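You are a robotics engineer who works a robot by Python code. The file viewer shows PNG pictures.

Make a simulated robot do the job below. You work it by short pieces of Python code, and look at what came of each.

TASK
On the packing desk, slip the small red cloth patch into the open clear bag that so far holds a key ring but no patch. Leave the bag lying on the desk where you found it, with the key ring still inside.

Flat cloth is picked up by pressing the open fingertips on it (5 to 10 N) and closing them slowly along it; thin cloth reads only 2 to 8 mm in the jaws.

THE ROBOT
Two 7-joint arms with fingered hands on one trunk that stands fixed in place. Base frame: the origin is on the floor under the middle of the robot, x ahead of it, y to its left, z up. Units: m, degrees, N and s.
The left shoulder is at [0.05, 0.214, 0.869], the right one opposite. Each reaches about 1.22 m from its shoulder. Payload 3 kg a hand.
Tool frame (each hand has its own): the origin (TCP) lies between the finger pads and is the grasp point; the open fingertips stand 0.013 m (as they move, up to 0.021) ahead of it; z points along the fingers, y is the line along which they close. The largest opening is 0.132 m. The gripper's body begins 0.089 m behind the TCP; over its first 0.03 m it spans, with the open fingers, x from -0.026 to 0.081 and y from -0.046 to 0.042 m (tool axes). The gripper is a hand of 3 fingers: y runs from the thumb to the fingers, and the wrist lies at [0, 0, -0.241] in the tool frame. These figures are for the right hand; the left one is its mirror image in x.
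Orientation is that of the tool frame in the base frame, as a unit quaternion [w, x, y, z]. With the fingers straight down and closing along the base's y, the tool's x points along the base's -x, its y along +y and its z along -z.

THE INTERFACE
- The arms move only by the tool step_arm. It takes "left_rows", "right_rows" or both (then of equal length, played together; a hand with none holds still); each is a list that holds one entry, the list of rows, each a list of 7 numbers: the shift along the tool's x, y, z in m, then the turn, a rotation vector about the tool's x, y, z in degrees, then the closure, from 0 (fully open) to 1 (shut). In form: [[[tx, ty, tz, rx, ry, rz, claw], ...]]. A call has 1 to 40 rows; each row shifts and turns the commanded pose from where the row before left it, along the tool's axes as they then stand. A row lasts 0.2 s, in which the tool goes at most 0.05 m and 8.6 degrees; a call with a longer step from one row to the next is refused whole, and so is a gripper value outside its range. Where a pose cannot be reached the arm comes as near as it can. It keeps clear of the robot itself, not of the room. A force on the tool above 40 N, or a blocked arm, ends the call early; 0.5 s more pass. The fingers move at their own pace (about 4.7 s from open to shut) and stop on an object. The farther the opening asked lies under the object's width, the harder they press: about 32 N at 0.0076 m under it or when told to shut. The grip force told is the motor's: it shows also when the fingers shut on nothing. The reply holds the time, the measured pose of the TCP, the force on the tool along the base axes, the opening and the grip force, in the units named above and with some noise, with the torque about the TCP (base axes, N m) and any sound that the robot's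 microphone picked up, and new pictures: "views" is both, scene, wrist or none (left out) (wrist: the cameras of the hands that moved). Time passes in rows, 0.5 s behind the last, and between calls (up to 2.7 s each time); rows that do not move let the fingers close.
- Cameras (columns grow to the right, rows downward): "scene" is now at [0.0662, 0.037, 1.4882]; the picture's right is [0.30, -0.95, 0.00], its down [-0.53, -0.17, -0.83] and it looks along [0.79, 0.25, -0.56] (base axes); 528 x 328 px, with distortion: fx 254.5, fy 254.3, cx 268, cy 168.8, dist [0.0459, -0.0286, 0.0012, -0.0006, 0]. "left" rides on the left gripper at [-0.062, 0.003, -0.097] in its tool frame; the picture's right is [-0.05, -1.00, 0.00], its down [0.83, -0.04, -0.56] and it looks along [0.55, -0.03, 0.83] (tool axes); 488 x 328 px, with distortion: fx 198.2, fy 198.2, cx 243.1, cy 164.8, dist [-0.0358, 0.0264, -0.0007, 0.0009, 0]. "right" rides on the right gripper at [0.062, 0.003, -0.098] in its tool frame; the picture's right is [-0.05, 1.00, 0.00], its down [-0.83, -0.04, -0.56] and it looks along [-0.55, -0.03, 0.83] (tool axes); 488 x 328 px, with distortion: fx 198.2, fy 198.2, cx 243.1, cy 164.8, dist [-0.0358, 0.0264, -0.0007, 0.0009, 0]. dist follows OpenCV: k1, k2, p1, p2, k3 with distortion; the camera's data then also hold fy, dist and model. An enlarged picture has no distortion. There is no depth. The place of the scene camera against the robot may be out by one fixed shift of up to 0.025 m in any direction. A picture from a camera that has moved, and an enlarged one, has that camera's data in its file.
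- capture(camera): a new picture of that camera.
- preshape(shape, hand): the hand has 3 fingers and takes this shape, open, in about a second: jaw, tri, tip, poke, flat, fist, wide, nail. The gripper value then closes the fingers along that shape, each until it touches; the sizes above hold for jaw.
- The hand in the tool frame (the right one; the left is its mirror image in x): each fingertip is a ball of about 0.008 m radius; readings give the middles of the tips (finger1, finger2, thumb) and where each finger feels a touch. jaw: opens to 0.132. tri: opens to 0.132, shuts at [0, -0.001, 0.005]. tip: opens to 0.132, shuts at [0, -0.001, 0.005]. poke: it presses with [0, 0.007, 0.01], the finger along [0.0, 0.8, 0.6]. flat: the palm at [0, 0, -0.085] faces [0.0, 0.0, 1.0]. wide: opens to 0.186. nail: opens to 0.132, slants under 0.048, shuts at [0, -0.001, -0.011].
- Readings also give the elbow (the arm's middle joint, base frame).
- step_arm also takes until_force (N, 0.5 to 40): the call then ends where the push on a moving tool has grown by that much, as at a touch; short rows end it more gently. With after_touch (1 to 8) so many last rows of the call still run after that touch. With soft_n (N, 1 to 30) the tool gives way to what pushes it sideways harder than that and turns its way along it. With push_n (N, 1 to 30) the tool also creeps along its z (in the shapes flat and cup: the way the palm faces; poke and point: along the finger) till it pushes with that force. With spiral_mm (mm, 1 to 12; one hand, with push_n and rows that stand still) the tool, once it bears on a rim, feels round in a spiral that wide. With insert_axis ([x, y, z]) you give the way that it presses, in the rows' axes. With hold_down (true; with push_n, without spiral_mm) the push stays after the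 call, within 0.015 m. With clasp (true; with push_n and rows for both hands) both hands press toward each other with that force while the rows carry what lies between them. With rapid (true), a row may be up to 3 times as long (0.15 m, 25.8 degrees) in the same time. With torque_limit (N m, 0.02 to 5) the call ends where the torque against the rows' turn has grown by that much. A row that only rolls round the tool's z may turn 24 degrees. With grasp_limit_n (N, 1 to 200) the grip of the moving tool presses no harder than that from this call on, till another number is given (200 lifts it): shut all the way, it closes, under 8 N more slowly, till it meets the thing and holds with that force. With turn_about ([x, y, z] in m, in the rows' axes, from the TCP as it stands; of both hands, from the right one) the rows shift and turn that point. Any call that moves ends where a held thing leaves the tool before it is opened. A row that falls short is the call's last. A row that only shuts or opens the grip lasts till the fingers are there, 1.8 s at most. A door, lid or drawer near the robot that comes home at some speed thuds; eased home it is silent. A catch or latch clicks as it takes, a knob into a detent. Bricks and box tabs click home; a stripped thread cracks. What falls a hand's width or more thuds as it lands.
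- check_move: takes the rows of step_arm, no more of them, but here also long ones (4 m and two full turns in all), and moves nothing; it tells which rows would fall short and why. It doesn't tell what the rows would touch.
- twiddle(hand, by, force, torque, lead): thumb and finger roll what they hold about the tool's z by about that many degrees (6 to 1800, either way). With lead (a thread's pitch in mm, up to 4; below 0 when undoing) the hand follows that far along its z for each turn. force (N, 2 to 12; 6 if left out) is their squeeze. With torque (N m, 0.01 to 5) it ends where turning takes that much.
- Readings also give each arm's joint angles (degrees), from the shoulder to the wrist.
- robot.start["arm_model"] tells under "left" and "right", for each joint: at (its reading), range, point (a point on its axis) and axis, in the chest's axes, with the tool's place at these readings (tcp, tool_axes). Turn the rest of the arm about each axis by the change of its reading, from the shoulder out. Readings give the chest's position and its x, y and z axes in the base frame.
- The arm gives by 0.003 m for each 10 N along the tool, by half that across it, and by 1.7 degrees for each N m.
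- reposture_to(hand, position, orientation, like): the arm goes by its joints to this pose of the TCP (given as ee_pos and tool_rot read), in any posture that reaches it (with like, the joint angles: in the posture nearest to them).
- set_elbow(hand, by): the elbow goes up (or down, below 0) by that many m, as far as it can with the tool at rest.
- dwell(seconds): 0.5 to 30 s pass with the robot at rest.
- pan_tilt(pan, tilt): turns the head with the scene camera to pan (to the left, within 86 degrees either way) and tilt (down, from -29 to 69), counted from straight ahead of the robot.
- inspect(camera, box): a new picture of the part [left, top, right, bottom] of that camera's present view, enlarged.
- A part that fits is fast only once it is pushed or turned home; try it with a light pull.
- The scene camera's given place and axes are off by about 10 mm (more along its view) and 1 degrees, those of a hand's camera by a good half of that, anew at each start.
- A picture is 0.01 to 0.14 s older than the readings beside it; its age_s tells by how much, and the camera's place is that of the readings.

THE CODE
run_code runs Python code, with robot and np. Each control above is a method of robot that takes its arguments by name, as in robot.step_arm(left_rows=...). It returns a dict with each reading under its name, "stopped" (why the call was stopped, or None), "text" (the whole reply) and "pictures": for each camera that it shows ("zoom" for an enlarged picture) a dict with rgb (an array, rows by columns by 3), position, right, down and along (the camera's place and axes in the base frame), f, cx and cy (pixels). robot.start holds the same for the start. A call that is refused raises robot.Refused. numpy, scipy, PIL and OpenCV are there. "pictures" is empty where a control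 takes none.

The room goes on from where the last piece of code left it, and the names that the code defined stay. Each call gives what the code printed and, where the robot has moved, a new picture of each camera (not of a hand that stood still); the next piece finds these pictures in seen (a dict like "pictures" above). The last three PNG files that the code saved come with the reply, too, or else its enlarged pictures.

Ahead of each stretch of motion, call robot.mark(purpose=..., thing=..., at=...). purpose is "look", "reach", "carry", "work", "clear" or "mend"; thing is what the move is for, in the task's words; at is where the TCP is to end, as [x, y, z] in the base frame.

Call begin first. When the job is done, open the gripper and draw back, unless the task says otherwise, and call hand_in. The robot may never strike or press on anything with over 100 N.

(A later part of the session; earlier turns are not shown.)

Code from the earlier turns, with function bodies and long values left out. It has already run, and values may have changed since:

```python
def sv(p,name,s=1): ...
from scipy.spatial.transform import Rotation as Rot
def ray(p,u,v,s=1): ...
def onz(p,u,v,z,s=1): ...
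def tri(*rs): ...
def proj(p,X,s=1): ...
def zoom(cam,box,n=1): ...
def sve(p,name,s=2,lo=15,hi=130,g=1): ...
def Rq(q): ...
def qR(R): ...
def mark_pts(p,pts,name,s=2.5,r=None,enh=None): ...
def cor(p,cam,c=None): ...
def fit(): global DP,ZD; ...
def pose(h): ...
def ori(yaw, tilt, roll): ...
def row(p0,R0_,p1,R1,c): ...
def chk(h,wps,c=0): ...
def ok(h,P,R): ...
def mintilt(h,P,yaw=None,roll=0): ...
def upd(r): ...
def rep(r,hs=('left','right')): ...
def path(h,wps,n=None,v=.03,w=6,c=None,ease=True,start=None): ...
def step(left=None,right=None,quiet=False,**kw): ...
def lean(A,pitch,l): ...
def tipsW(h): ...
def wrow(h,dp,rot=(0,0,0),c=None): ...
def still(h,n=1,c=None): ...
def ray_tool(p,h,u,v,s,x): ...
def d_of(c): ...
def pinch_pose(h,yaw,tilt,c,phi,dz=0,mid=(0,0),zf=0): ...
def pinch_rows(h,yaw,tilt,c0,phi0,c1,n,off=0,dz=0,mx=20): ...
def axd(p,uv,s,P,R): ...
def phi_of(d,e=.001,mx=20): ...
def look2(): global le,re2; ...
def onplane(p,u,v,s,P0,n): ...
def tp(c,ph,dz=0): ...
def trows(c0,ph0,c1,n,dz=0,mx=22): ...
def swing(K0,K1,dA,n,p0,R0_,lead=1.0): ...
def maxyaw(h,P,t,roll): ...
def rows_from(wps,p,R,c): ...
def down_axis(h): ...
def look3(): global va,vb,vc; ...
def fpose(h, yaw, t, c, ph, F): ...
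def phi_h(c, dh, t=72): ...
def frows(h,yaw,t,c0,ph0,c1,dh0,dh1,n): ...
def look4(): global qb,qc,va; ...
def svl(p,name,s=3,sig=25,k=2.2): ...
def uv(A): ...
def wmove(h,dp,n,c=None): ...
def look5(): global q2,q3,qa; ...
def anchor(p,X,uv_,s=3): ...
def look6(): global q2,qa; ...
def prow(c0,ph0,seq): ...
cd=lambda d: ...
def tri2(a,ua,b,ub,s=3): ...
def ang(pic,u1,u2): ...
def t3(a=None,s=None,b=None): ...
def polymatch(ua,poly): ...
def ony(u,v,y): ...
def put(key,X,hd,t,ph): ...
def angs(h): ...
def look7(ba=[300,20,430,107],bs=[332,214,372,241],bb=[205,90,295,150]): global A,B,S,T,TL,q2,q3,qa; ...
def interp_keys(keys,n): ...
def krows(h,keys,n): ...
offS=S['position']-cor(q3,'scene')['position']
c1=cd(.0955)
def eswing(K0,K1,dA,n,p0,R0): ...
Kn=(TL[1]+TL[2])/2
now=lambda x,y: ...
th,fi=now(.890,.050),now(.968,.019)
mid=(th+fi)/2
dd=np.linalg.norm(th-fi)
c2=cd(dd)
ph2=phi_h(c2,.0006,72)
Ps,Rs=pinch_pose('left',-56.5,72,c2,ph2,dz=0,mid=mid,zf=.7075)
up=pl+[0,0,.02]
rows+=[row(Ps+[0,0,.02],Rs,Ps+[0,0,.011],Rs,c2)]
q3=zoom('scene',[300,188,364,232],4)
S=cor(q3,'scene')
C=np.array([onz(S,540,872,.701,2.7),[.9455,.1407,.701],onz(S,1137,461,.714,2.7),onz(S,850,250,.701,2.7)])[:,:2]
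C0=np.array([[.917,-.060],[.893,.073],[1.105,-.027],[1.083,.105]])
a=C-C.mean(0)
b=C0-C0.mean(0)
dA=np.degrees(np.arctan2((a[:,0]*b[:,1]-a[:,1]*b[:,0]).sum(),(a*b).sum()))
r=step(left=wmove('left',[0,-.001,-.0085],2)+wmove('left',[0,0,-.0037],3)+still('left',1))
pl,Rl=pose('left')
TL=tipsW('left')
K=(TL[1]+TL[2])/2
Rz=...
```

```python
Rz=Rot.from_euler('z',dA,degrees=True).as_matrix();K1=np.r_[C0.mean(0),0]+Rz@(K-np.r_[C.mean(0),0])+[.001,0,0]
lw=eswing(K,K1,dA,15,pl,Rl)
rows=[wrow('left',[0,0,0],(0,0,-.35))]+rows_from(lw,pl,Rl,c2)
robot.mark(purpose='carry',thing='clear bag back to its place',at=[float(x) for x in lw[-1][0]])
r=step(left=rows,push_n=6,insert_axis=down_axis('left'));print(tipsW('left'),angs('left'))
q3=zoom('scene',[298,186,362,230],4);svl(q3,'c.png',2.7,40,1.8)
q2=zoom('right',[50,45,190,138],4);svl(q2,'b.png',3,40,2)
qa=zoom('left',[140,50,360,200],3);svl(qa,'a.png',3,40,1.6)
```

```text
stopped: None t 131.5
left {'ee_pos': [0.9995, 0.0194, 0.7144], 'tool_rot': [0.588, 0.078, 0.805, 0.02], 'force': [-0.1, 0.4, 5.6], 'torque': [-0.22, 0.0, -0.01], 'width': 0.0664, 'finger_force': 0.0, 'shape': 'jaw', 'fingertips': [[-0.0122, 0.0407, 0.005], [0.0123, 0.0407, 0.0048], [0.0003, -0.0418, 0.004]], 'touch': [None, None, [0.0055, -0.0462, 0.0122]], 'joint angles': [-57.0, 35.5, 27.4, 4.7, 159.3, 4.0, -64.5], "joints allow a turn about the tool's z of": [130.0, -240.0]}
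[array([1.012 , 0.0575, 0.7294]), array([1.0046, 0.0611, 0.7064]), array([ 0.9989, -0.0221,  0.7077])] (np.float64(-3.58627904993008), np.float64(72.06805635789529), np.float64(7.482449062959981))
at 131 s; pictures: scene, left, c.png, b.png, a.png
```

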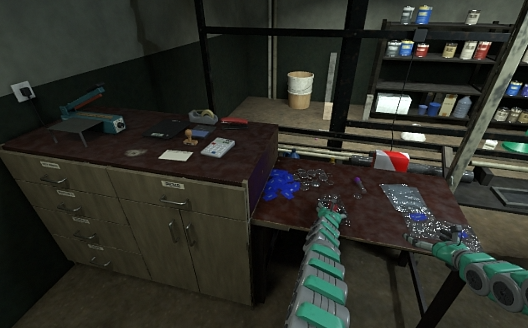

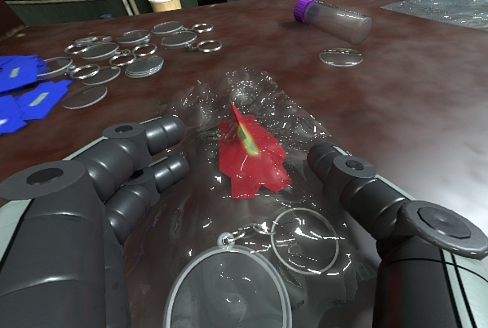

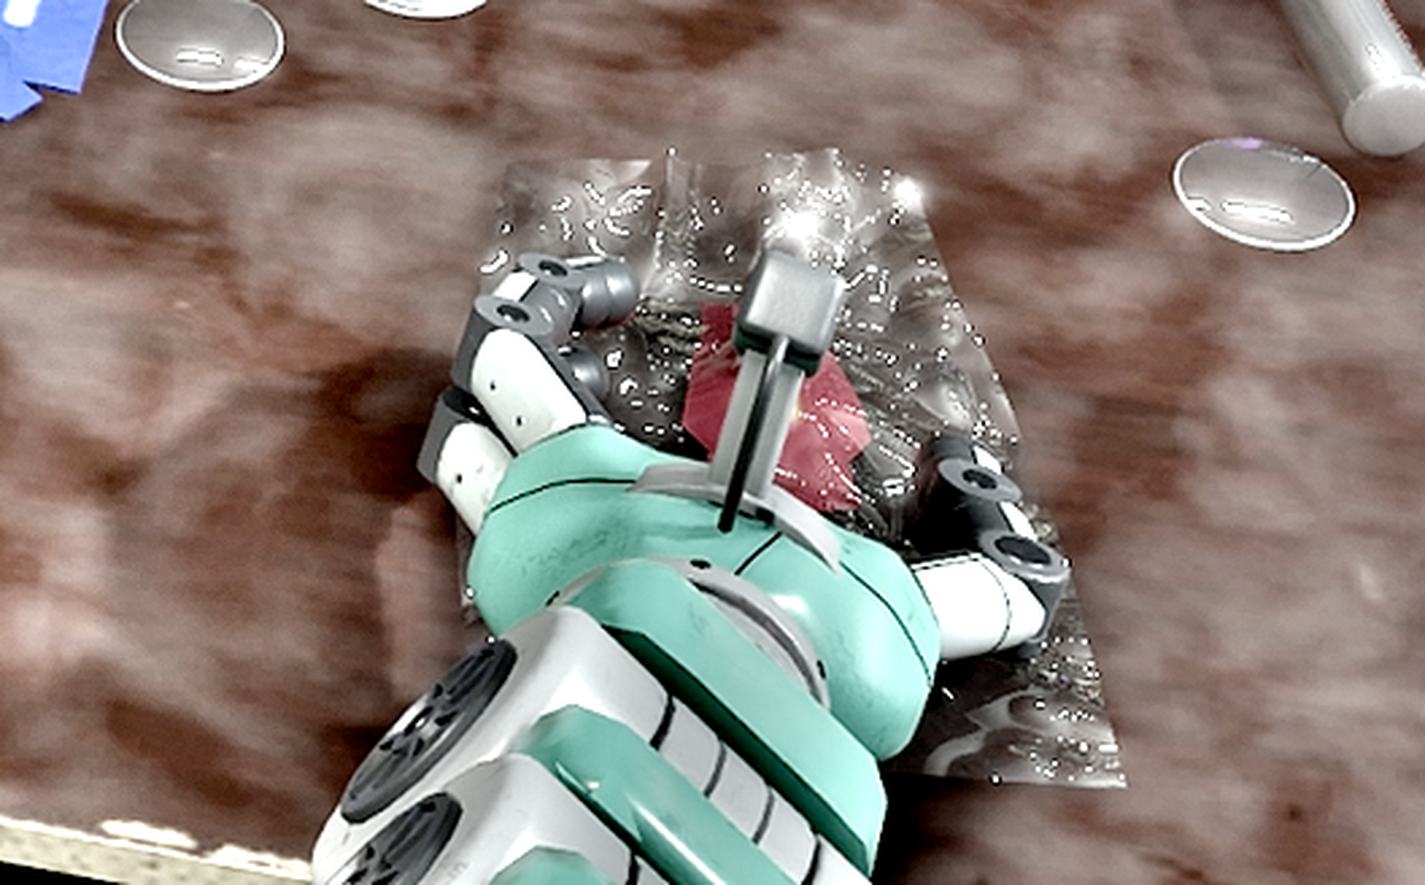

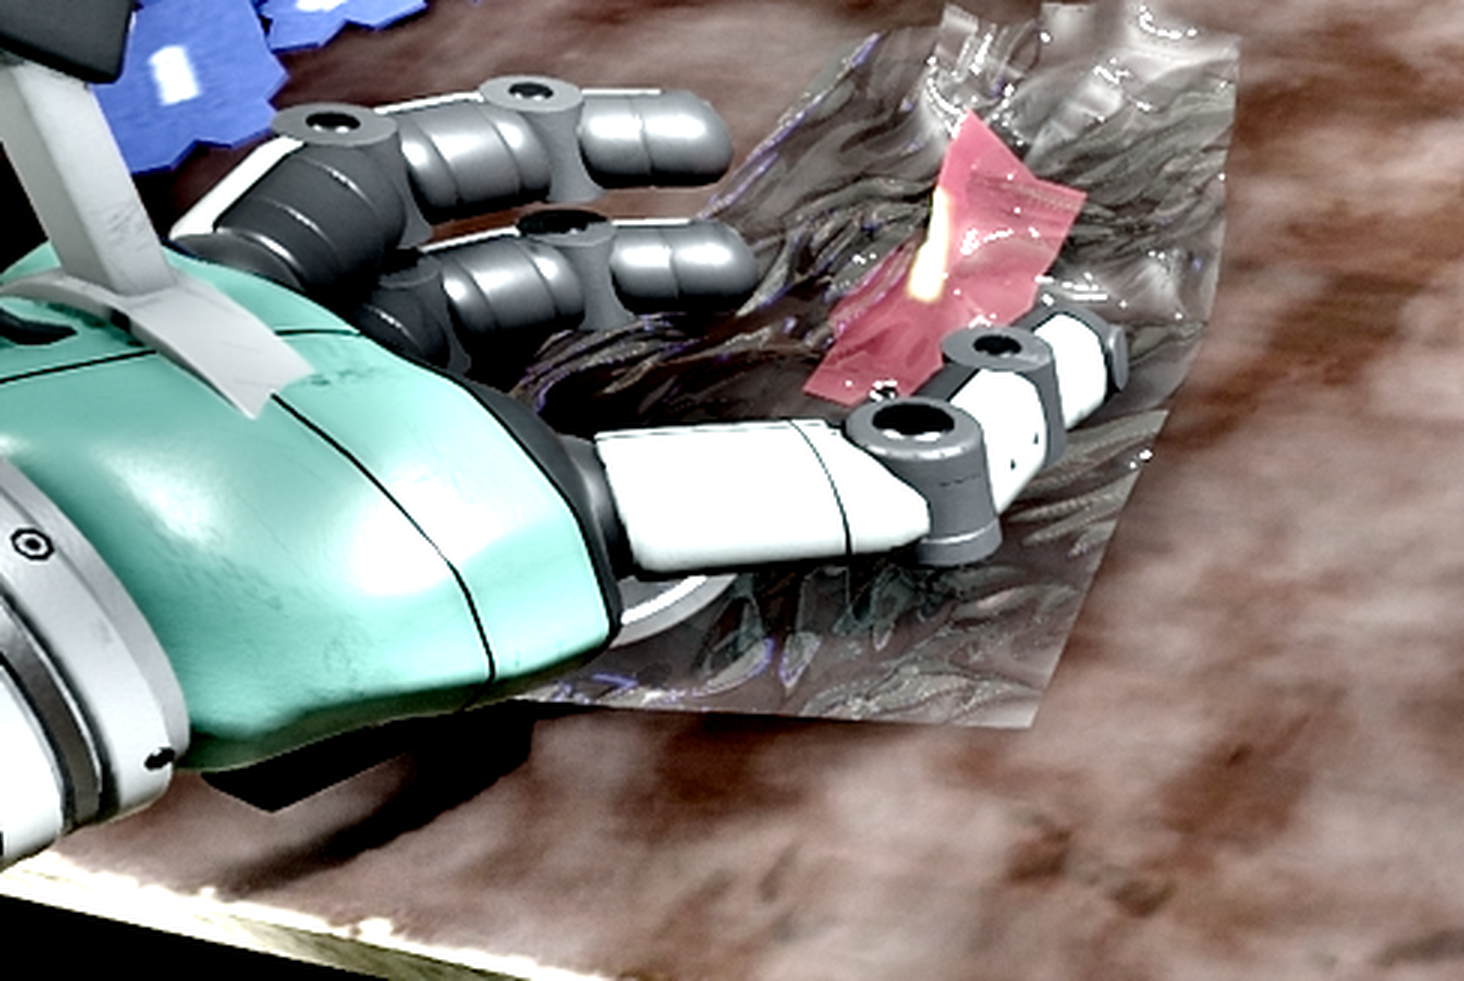

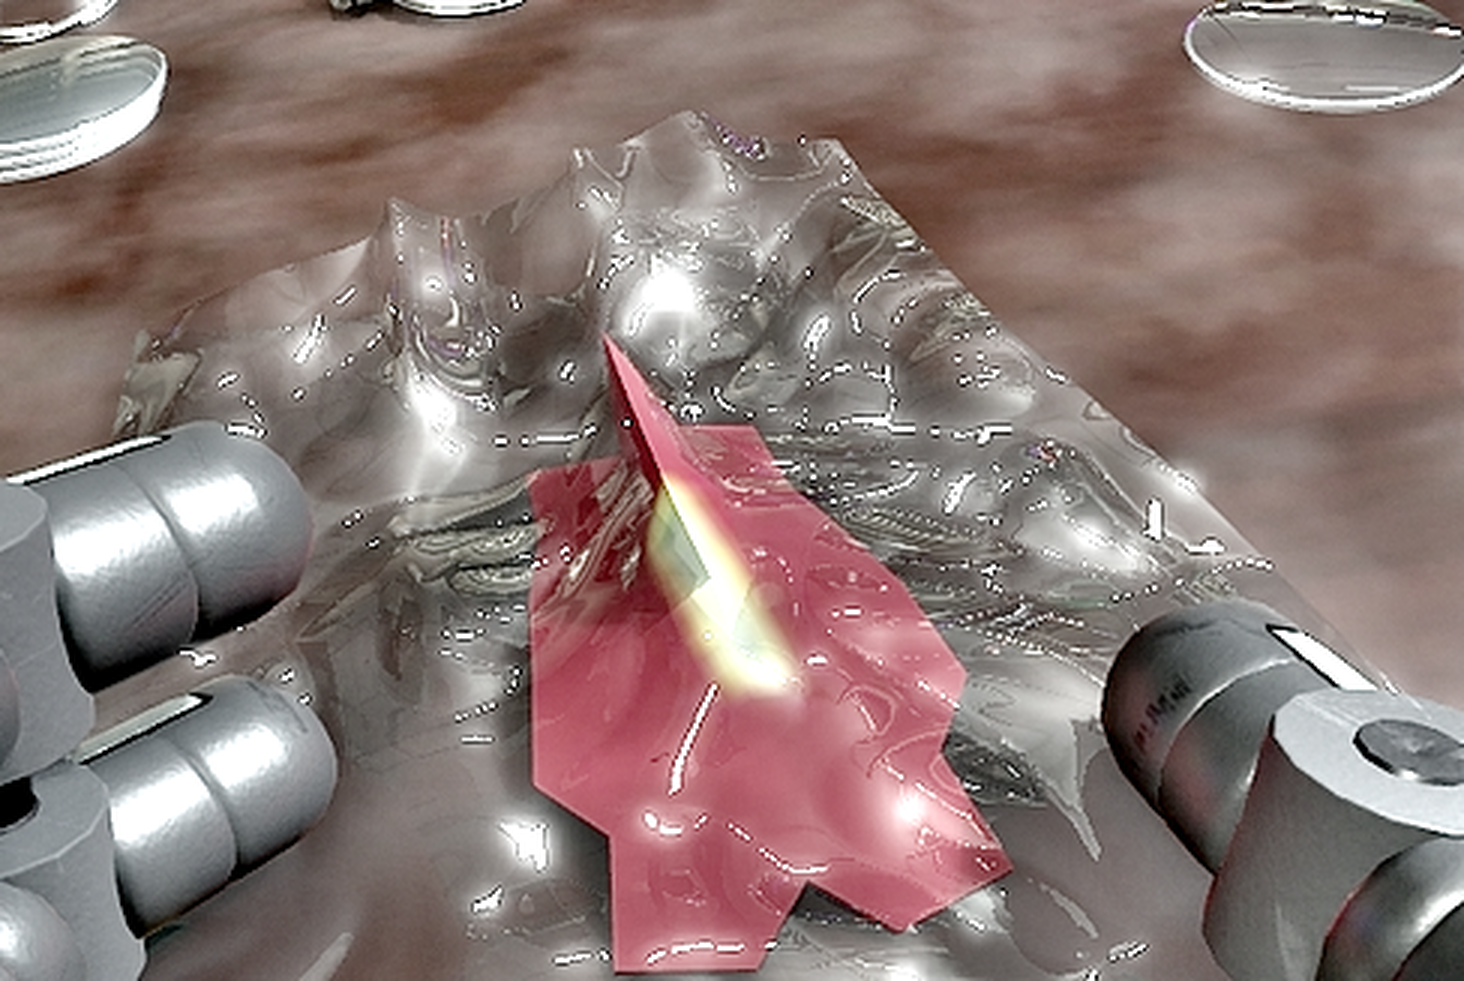

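```python
TL=tipsW('left')
S=cor(q3,'scene');S['position']=S['position']+offS
A=anchor(cor(qa,'left'),TL[1],(240,772));B=anchor(cor(q2,'right'),TL[1],(715,265))
print('NR',onz(S,1126,787,.701,2.7),C0[0])
for k,v in {'FR':((836,140),(920,178),(1241,36)),'FL':((150,335),(510,165),(875,33)),'fin':((605,335),None,(969,110)),'crest':((692,110),(830,150),None)}.items():print(k,t3(*v))
print(C0)
f1=zoom('left',[210,85,260,120],5);svl(f1,'a.png',2.5,60,2)
f2=zoom('right',[125,40,175,75],5);svl(f2,'b.png',2.5,60,2)
```

```text
NR [ 0.9238 -0.0649  0.701 ] [ 0.917 -0.06 ]
FR (array([ 1.096 , -0.0061,  0.7123]), array([0.001 , 0.0025, 0.0015]))
FL (array([1.0902, 0.0877, 0.7001]), array([0.0015, 0.0006, 0.0011]))
fin (array([1.0476, 0.0252, 0.718 ]), array([0.0001, 0.0001]))
crest (array([1.0993, 0.0134, 0.7158]), array([0.0011, 0.0011]))
[[ 0.917 -0.06 ]
 [ 0.893  0.073]
 [ 1.105 -0.027]
 [ 1.083  0.105]]
at 131 s; pictures: a.png, b.png
```

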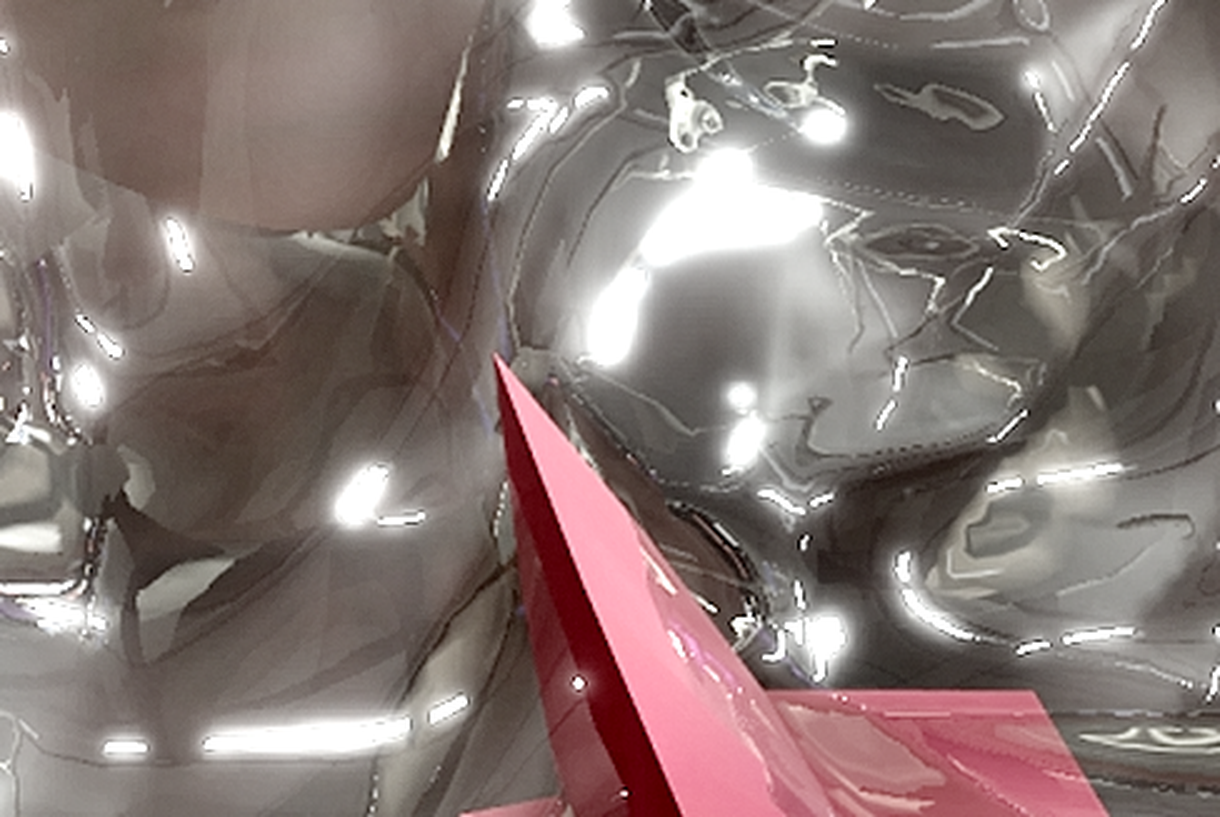

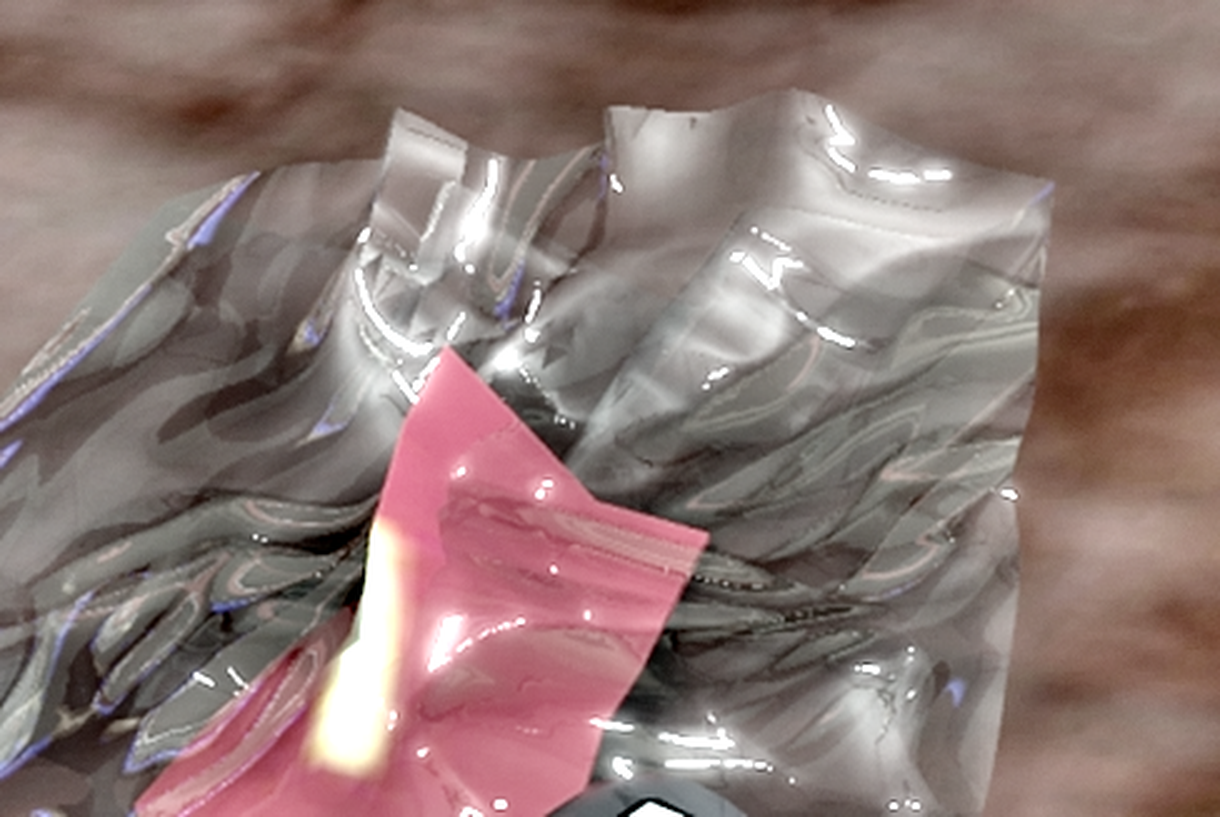

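```python
pl,Rl=pose('left')
wp=[pl+[0,0,z] for z in (.004,.011,.022,.038)]
rows=rows_from([(w,Rl) for w in wp],pl,Rl,c2)
PL=np.array([.79,.17,.87])
rows+=path('left',[(PL,ori(-25,62,5))],n=13,c=0.,start=(wp[-1],Rl))
rrows=still('right',len(rows),0.)
t=robot.check_move(left_rows=[rows])['text'];print(t)
if t.startswith('every'):
    robot.mark(purpose='clear',thing='clear bag',at=[float(x) for x in PL])
    r=step(left=rows,right=rrows)
    q3=zoom('scene',[298,186,362,230],5);svl(q3,'c.png',2.7,40,1.8)
    q2=zoom('right',[60,40,200,133],4);svl(q2,'b.png',3,40,2)
    qs=zoom('scene',[250,150,490,270],3);sve(qs,'a.png',2.7,0,170)
```

```text
every row is in reach
left fingertips at the last pose, as now bent (base frame): [[0.817, 0.198, 0.882], [0.808, 0.205, 0.861], [0.774, 0.128, 0.865]]
stopped: None t 135.3
left {'ee_pos': [0.7891, 0.1677, 0.8686], 'tool_rot': [0.506, 0.221, 0.829, -0.084], 'force': [0.4, 0.3, 0.1], 'torque': [0.0, 0.0, 0.0], 'width': 0.1307, 'finger_force': 0.0, 'shape': 'jaw', 'fingertips': [[-0.012, 0.0746, 0.0049], [0.0114, 0.074, 0.0046], [0.0001, -0.0755, 0.0036]], 'joint angles': [-7.5, 12.9, 28.8, 27.9, 130.1, 6.9, -115.5], "joints allow a turn about the tool's z of": [130.0, -300.0]}
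right {'ee_pos': [0.8038, -0.2801, 0.8408], 'tool_rot': [-0.095, 0.829, 0.149, 0.53], 'force': [1.2, -1.2, 0.6], 'torque': [-0.01, 0.0, -0.01], 'width': 0.1311, 'finger_force': 0.0, 'shape': 'jaw', 'fingertips': [[0.0125, 0.0747, 0.005], [-0.0122, 0.0746, 0.0053], [0.0005, -0.0748, 0.0039]], 'joint angles': [8.7, 16.0, 17.3, 27.5, -61.6, -12.6, 93.3], "joints allow a turn about the tool's z of": [80.0, -310.0]}
at 135 s; pictures: scene, right, left, c.png, b.png, a.png
```

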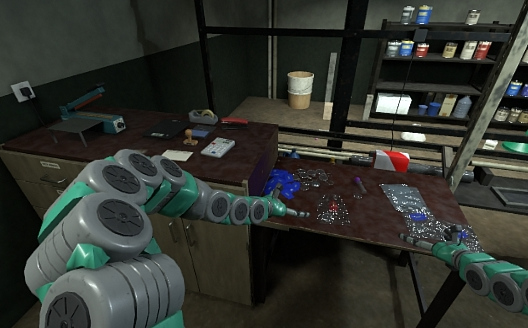

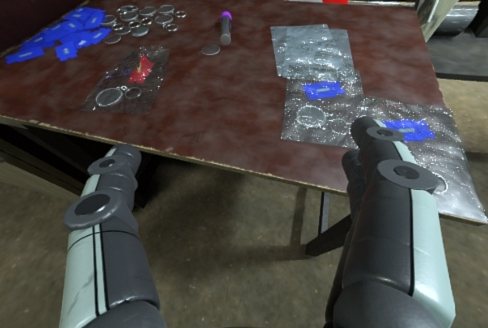

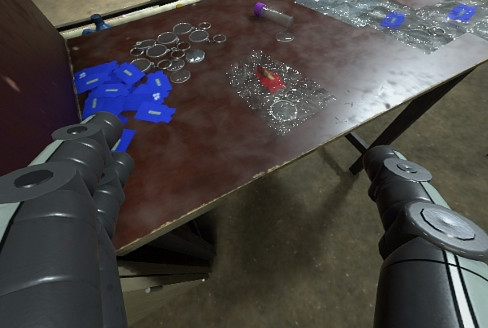

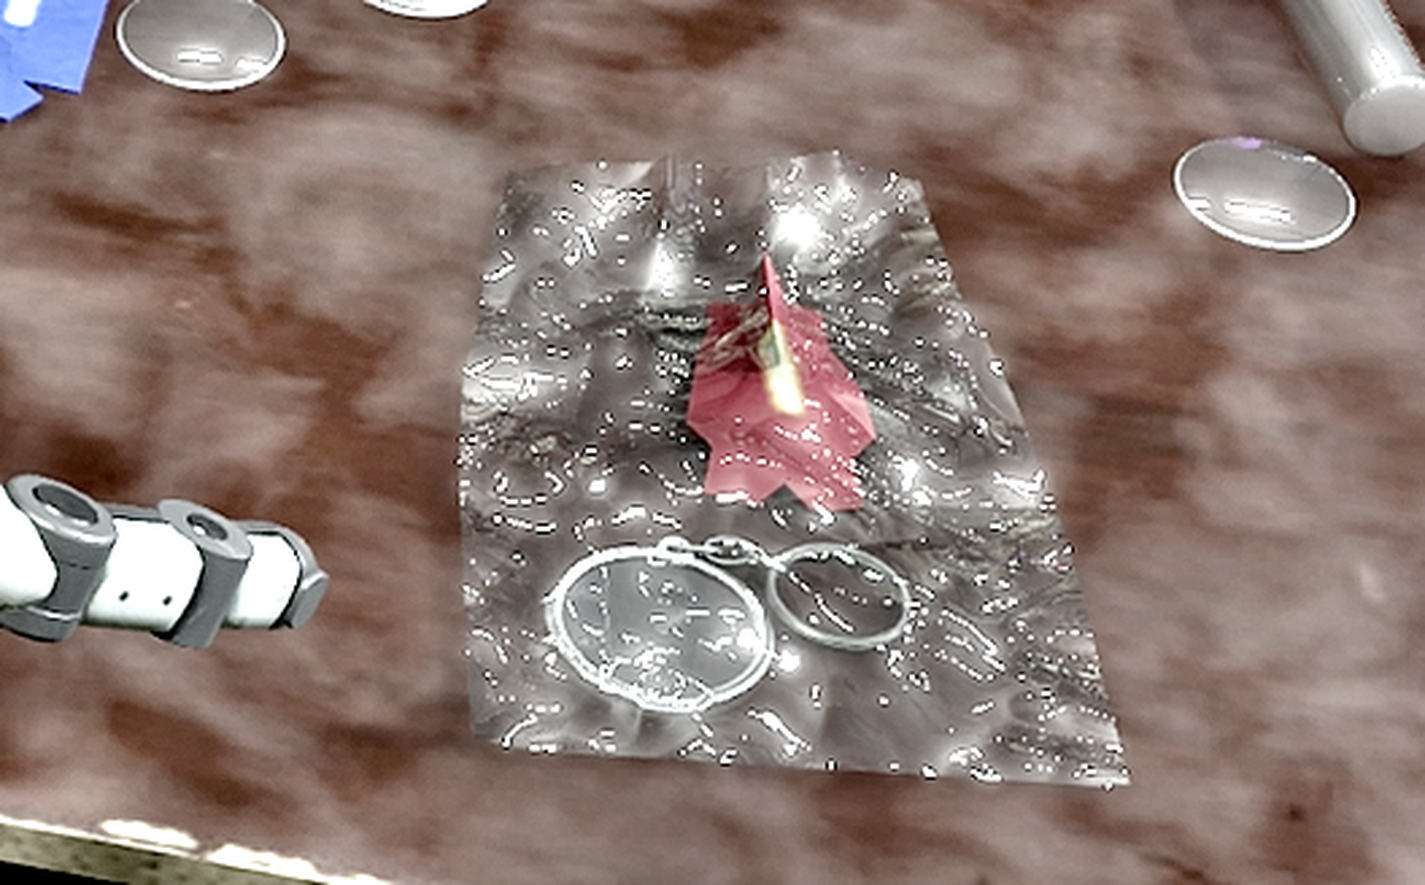

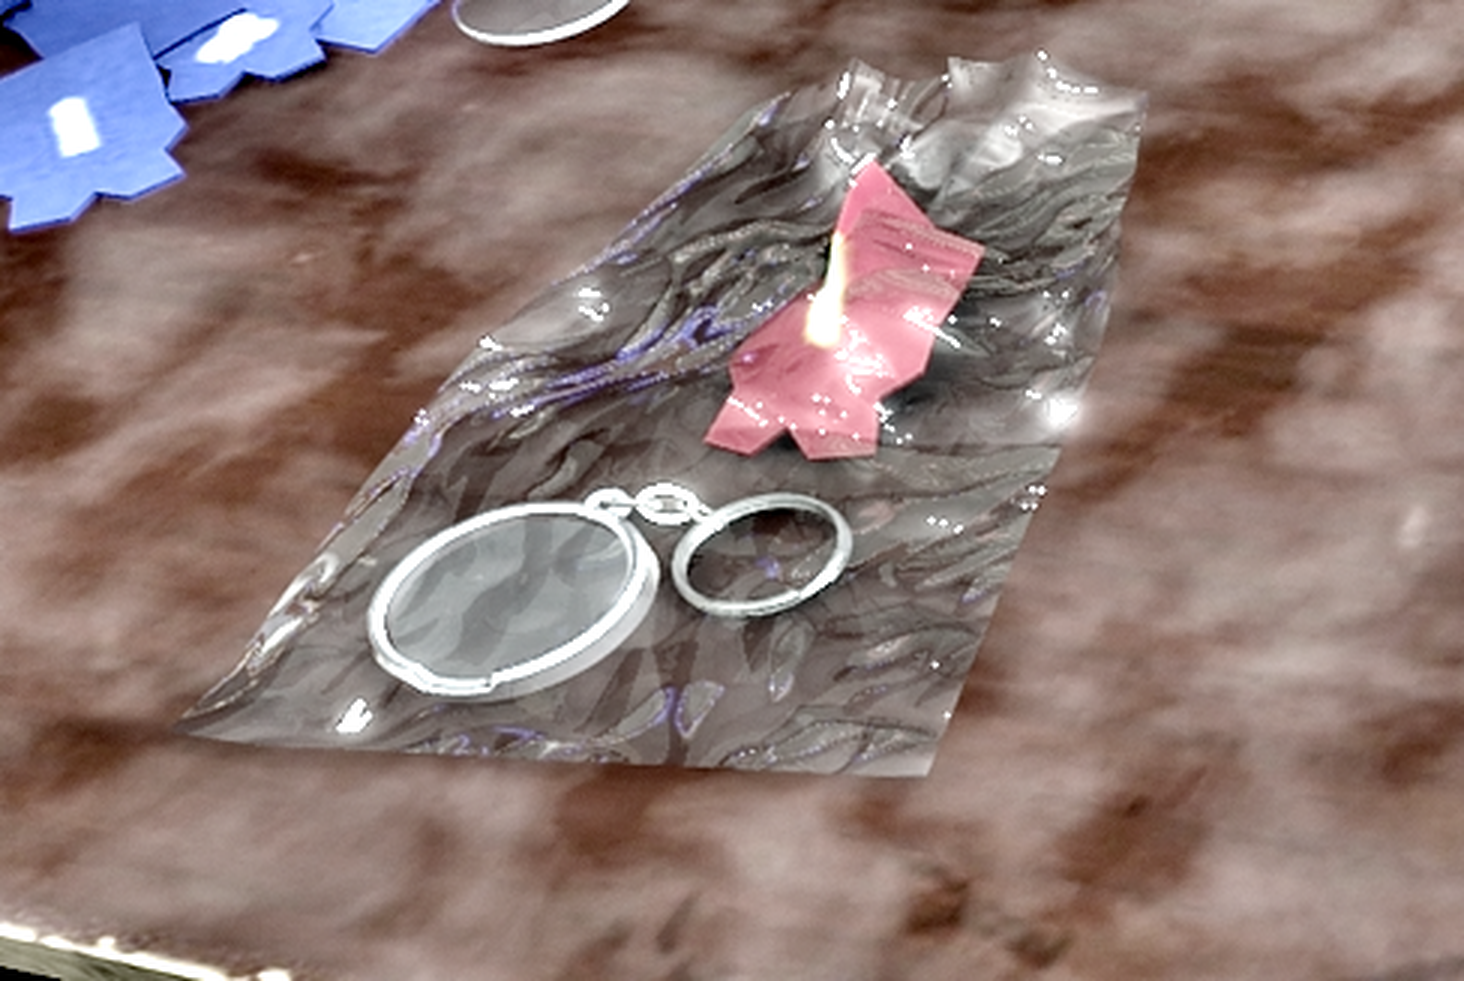

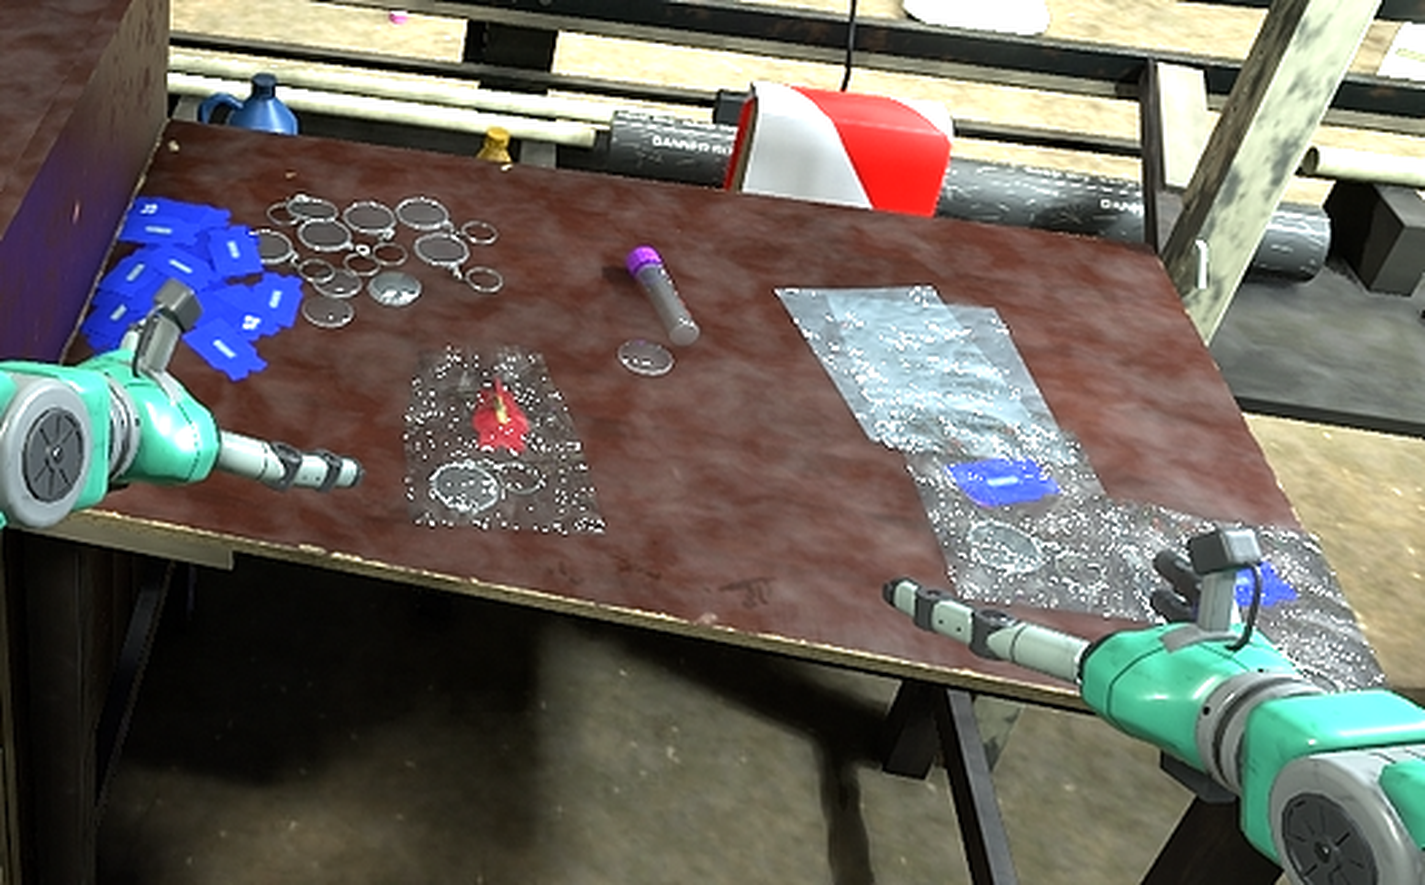

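```python
S=cor(q3,'scene');S['position']=S['position']+offS
C=np.array([onz(S,1130,785,.701,2.7),onz(S,470,745,.701,2.7),onz(S,920,180,.713,2.7),onz(S,507,168,.701,2.7)])[:,:2]
a=C-C.mean(0);b=C0-C0.mean(0)
print(C,'shift',C.mean(0)-C0.mean(0),'turn',np.degrees(np.arctan2((a[:,0]*b[:,1]-a[:,1]*b[:,0]).sum(),(a*b).sum())))
print('ring',onz(S,838,596,.702,2.7),'fob',onz(S,661,628,.703,2.7),'hem',onz(S,765,307,.703,2.7))
s0=robot.start['pictures']['scene']['rgb'];s1=seen['scene']['rgb']
im=np.vstack([np.asarray(s0)[150:265,250:490],np.asarray(s1)[150:265,250:490]])
sve({'rgb':im},'a.png',5,0,170)
```

```text
[[ 0.9246 -0.0657]
 [ 0.8942  0.0669]
 [ 1.0982 -0.007 ]
 [ 1.0882  0.0877]] shift [ 0.0018 -0.0023] turn -1.780883482725573
ring [ 0.962  -0.0024  0.702 ] fob [0.9393 0.0329 0.703 ] hem [1.0529 0.023  0.703 ]
at 135 s; pictures: a.png
```

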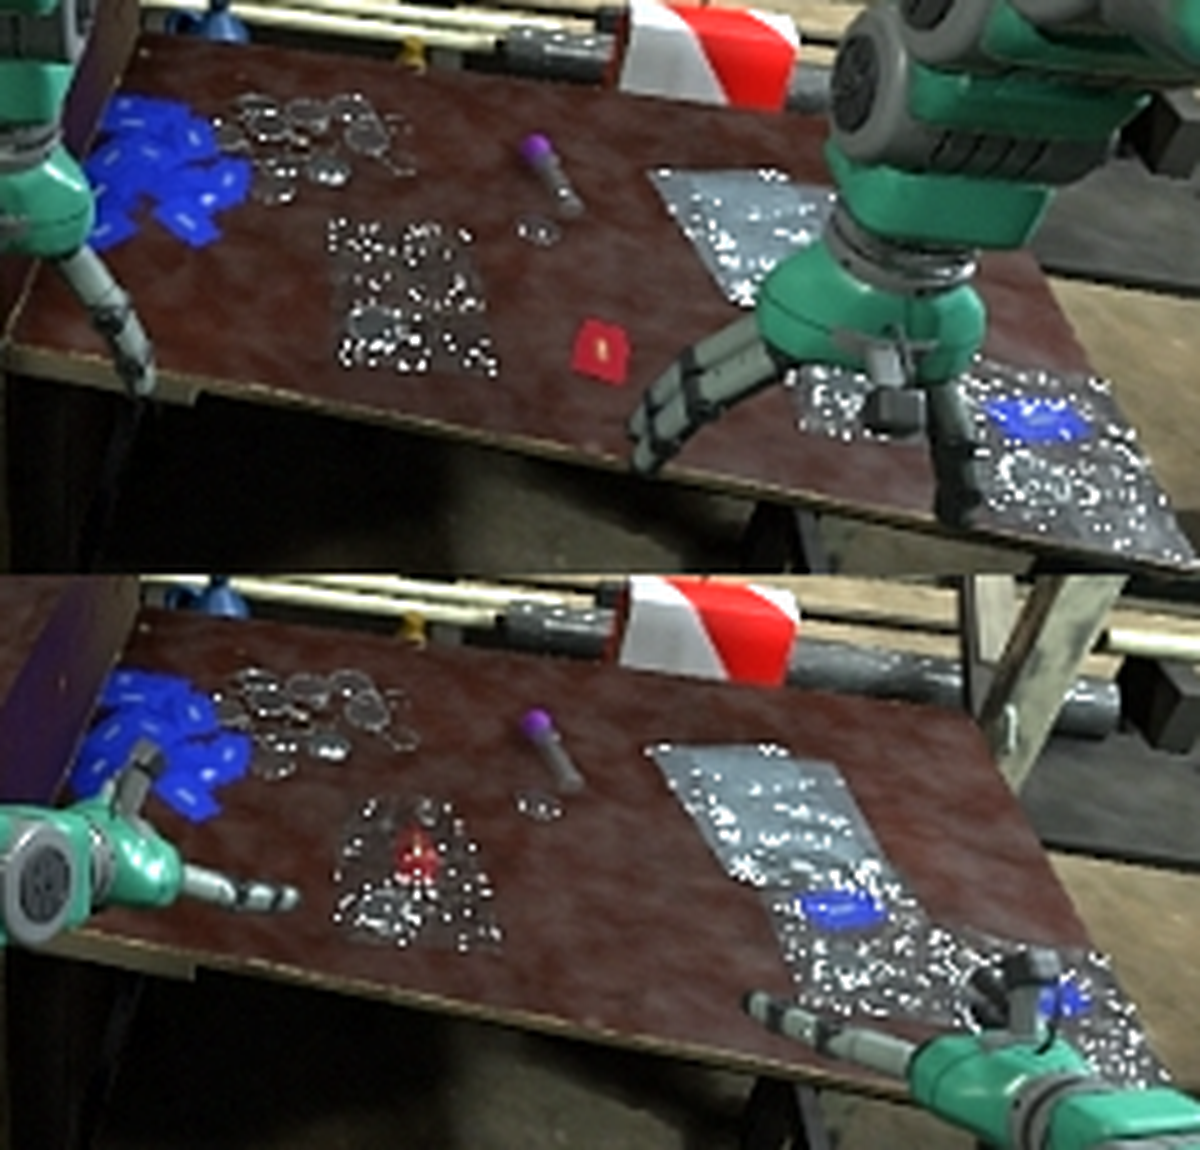

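Request:
hand_in()

```text
Handed in.
```

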